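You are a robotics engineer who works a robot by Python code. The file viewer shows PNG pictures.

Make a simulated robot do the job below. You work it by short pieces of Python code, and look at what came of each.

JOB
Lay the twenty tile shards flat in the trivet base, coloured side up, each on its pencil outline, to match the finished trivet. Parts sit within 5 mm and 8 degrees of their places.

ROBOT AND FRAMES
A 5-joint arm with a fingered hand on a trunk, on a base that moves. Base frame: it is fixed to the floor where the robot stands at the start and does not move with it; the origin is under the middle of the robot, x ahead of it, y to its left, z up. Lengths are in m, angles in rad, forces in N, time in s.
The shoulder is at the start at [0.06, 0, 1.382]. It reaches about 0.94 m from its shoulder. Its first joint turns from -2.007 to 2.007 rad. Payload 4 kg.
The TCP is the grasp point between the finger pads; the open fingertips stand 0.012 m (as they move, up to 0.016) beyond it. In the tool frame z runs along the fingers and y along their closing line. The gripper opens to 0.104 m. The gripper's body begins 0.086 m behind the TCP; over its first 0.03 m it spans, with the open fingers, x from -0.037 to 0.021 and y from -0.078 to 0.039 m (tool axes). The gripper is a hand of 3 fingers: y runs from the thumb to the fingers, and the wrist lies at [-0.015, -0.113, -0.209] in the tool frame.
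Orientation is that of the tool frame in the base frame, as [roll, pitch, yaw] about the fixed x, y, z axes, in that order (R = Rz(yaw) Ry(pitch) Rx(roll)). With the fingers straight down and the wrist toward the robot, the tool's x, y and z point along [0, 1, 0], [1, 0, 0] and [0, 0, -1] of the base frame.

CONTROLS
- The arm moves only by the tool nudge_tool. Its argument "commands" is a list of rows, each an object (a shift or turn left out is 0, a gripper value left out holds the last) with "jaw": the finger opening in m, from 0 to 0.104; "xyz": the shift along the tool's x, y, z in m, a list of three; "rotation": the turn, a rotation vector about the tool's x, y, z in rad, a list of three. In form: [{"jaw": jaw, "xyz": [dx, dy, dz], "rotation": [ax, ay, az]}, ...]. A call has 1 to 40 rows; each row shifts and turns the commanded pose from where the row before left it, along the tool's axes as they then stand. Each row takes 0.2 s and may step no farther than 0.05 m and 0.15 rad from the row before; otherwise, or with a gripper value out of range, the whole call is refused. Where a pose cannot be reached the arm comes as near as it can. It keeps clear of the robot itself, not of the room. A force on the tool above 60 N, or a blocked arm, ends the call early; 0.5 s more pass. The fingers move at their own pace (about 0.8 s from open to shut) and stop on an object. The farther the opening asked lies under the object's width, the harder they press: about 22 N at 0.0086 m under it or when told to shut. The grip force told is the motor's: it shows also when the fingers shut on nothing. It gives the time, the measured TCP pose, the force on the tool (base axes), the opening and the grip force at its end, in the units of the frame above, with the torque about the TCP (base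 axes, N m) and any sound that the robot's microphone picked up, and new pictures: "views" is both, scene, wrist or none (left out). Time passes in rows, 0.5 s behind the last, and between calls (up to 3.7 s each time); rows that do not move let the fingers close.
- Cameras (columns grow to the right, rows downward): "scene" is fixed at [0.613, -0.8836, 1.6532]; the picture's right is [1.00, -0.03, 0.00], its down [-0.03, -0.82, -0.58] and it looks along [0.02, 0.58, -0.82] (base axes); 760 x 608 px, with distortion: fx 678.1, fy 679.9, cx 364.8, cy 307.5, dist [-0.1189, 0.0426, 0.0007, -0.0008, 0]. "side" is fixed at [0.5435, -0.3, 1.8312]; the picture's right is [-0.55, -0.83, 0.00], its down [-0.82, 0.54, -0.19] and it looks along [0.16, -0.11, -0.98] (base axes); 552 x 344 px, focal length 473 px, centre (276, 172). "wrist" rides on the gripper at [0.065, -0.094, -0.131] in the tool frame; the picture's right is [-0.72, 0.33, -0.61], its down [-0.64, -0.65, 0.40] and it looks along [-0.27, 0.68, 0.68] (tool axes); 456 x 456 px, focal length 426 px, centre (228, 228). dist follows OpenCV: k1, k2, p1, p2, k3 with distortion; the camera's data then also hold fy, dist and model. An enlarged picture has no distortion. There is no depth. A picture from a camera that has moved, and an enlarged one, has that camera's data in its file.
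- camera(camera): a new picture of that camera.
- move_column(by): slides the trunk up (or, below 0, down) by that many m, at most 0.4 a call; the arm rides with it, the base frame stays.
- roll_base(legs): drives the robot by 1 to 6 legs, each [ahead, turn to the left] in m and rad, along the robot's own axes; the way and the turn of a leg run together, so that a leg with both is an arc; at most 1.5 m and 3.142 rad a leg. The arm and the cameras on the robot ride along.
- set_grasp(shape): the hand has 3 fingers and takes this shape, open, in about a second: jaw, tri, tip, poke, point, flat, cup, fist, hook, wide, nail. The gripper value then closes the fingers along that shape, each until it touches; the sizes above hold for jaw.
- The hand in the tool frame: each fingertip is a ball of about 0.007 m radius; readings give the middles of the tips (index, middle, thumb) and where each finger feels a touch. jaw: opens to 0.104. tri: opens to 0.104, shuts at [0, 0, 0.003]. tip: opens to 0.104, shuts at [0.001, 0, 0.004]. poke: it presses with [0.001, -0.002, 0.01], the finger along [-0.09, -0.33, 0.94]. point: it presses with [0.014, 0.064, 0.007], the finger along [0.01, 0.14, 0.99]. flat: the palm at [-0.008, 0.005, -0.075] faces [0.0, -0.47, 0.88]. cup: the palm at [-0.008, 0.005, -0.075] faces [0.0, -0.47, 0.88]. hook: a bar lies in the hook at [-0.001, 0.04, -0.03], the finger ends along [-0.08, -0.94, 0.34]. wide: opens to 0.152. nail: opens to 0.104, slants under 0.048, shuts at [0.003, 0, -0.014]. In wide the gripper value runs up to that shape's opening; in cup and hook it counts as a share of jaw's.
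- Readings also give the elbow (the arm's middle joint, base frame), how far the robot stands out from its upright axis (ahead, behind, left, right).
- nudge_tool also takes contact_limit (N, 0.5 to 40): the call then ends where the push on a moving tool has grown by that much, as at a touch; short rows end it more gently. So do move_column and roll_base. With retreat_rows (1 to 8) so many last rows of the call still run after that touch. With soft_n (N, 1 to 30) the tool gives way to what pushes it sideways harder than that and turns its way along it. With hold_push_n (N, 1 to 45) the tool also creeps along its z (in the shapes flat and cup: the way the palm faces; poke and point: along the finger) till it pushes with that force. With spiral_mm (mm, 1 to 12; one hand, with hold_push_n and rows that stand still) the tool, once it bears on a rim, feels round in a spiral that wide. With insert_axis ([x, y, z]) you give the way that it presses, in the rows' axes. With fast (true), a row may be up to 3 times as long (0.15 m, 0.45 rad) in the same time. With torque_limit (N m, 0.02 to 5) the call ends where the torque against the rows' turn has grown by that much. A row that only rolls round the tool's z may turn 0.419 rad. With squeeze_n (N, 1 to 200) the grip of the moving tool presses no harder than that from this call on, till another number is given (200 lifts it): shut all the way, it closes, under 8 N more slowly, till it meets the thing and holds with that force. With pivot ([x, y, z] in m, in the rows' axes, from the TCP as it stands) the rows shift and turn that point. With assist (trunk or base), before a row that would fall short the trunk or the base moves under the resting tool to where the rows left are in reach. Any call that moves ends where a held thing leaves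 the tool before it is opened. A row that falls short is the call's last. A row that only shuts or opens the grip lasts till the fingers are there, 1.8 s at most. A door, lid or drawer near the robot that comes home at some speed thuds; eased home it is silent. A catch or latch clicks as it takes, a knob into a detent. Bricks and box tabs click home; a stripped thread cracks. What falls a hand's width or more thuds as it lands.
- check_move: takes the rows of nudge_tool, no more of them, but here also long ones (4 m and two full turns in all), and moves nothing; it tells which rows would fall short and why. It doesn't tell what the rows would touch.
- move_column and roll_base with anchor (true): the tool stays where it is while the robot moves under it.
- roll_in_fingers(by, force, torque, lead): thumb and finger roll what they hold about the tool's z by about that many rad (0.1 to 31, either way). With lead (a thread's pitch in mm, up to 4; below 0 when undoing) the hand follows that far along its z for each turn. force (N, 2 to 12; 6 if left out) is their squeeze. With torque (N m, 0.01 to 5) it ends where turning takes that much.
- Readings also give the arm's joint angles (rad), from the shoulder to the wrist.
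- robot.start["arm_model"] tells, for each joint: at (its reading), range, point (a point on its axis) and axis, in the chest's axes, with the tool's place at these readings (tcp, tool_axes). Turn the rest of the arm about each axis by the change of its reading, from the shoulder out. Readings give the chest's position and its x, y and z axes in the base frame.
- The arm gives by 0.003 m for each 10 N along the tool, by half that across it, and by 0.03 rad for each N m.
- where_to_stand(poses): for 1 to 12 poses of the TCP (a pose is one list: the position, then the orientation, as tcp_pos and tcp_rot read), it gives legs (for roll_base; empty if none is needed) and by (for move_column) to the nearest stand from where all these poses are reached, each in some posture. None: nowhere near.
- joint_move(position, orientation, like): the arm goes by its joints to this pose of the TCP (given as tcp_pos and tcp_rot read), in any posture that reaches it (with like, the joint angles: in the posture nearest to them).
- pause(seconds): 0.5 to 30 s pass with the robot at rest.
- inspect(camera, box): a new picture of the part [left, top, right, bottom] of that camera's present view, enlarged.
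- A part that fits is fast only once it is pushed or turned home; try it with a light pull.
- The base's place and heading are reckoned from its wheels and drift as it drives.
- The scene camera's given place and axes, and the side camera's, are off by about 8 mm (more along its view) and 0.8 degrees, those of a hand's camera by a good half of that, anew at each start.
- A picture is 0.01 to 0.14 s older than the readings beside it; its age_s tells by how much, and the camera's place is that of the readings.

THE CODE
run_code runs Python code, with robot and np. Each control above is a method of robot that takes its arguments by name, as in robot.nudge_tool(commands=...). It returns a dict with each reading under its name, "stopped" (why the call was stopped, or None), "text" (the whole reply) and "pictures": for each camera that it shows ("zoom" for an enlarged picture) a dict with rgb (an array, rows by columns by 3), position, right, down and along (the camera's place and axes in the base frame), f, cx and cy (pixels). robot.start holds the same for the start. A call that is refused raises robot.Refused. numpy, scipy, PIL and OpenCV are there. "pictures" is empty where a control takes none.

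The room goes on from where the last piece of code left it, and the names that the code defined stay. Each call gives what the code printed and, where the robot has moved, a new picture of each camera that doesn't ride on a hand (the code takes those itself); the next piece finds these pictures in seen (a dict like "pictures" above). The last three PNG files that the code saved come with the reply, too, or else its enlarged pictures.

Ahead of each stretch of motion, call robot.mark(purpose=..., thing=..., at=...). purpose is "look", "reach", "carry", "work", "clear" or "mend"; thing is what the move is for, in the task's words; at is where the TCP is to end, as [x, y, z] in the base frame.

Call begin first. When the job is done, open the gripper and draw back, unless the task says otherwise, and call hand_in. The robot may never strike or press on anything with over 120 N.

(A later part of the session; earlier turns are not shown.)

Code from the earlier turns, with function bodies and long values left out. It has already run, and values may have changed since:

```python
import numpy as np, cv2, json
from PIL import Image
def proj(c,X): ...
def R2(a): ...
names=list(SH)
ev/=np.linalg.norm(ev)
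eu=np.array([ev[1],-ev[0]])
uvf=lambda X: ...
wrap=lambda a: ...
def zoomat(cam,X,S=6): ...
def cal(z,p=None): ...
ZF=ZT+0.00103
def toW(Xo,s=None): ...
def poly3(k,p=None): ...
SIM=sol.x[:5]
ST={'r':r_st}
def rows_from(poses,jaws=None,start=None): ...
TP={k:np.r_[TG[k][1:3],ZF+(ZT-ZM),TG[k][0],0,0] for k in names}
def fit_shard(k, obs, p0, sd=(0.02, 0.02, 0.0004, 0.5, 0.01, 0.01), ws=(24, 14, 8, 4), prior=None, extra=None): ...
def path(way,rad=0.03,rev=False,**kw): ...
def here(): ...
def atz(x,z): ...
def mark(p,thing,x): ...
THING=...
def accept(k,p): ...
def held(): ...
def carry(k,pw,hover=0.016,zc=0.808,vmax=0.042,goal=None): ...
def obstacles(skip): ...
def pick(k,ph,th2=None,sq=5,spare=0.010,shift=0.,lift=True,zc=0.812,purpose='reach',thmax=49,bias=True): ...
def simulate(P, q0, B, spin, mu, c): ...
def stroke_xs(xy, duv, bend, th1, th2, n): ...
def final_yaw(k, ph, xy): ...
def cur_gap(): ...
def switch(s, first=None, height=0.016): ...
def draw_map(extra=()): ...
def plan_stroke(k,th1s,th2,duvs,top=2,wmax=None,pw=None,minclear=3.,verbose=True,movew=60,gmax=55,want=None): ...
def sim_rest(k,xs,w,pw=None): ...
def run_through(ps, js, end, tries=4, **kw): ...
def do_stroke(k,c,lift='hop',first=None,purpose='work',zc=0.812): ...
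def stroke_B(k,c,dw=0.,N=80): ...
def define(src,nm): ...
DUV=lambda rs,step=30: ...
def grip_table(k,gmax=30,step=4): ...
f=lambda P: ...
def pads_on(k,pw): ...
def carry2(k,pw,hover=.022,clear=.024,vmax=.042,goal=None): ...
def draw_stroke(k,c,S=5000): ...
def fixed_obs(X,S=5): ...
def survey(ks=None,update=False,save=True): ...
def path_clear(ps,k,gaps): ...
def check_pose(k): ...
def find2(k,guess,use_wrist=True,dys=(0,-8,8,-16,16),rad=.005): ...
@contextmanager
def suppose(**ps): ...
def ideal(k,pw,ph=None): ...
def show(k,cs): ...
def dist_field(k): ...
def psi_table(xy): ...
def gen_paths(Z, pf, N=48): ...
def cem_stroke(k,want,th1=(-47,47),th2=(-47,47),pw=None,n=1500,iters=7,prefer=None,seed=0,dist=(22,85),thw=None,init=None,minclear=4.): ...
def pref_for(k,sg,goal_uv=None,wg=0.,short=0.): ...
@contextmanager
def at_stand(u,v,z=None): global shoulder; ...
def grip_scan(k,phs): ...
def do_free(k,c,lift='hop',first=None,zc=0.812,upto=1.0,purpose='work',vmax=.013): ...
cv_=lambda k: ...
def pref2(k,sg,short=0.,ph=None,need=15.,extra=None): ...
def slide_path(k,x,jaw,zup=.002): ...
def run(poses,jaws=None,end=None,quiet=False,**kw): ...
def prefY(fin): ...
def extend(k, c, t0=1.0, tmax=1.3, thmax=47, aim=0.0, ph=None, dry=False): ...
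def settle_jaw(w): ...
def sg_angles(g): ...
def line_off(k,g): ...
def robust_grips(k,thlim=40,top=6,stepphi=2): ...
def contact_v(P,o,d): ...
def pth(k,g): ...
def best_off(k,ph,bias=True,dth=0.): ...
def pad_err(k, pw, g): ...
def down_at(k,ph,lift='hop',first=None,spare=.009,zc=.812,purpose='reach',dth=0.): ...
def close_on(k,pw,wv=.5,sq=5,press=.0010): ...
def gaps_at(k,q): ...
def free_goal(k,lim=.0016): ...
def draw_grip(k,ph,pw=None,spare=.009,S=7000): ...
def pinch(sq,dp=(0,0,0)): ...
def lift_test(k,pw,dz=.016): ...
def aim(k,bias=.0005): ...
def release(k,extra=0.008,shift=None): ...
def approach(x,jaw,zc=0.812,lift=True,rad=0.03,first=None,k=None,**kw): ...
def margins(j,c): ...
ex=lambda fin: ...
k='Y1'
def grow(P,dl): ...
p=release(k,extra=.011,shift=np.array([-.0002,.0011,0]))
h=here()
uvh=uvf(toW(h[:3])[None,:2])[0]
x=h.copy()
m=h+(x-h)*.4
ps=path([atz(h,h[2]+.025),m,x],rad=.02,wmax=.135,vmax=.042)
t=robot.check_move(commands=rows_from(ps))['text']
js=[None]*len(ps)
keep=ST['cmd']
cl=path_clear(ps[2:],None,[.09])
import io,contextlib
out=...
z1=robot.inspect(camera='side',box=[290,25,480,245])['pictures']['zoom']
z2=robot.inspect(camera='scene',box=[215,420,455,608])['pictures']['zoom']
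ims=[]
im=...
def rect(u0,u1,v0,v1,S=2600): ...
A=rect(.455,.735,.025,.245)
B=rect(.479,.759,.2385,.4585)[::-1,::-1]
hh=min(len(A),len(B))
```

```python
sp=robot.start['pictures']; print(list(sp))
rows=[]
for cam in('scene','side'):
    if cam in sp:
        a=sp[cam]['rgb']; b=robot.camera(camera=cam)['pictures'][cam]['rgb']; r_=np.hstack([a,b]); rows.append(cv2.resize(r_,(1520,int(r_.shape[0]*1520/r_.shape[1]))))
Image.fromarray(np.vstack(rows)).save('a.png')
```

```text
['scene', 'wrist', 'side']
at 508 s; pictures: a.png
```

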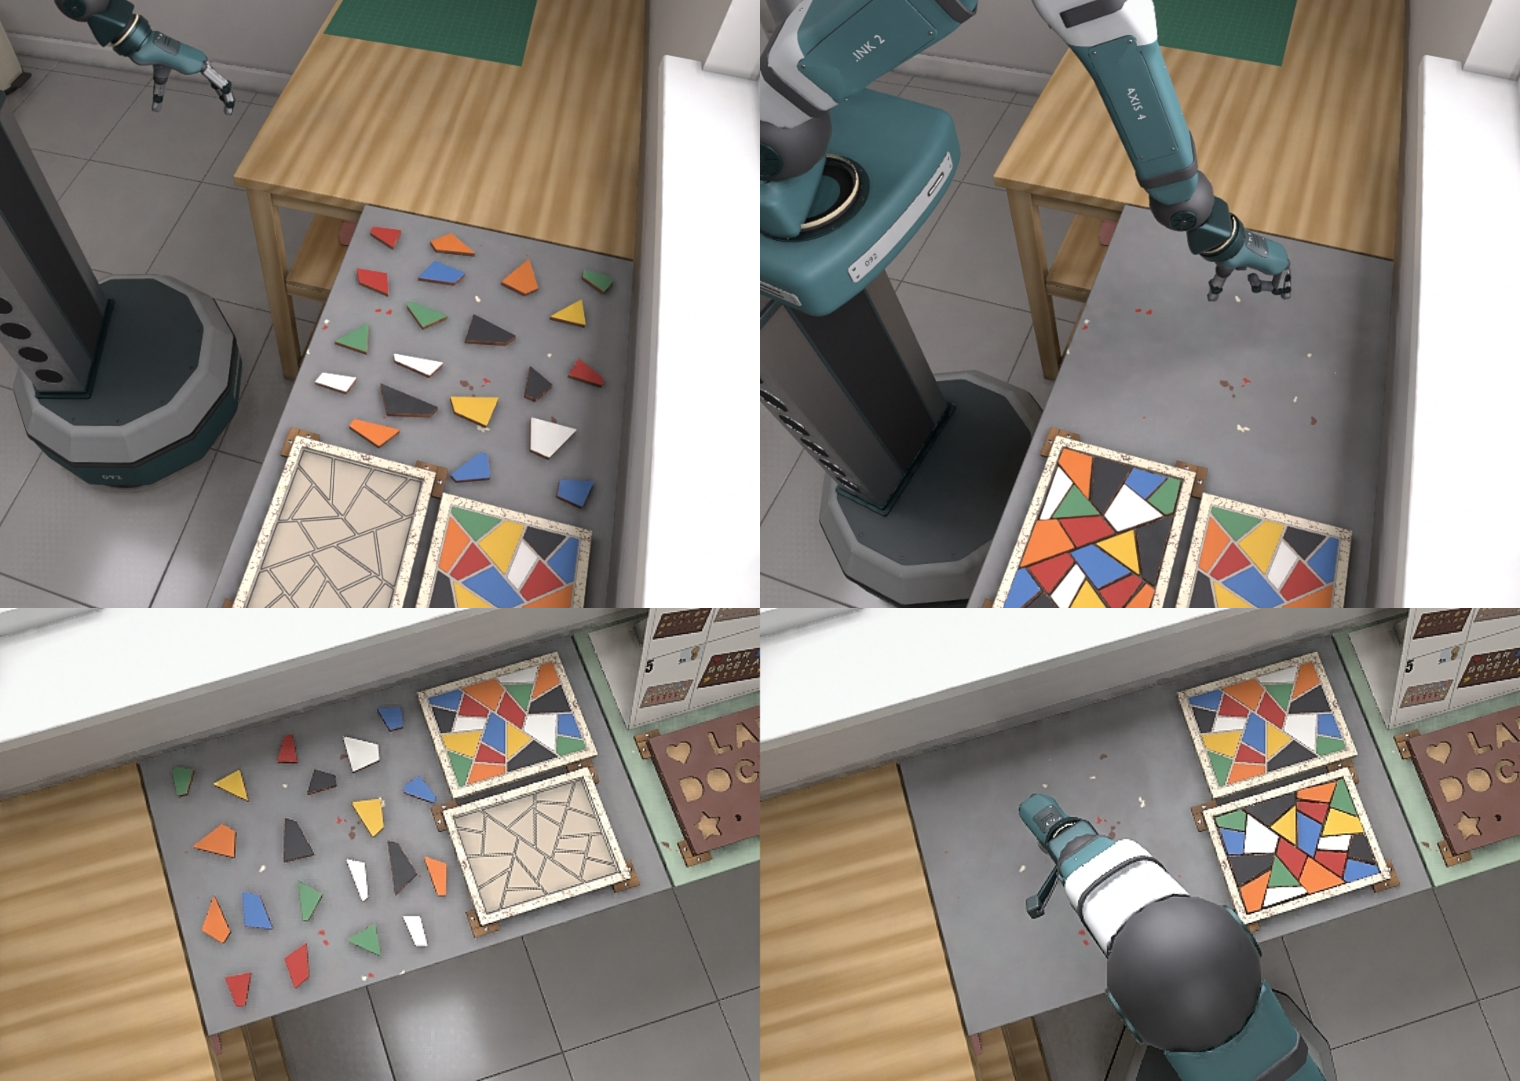

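Request:
hand_in()

```text
Handed in.
```

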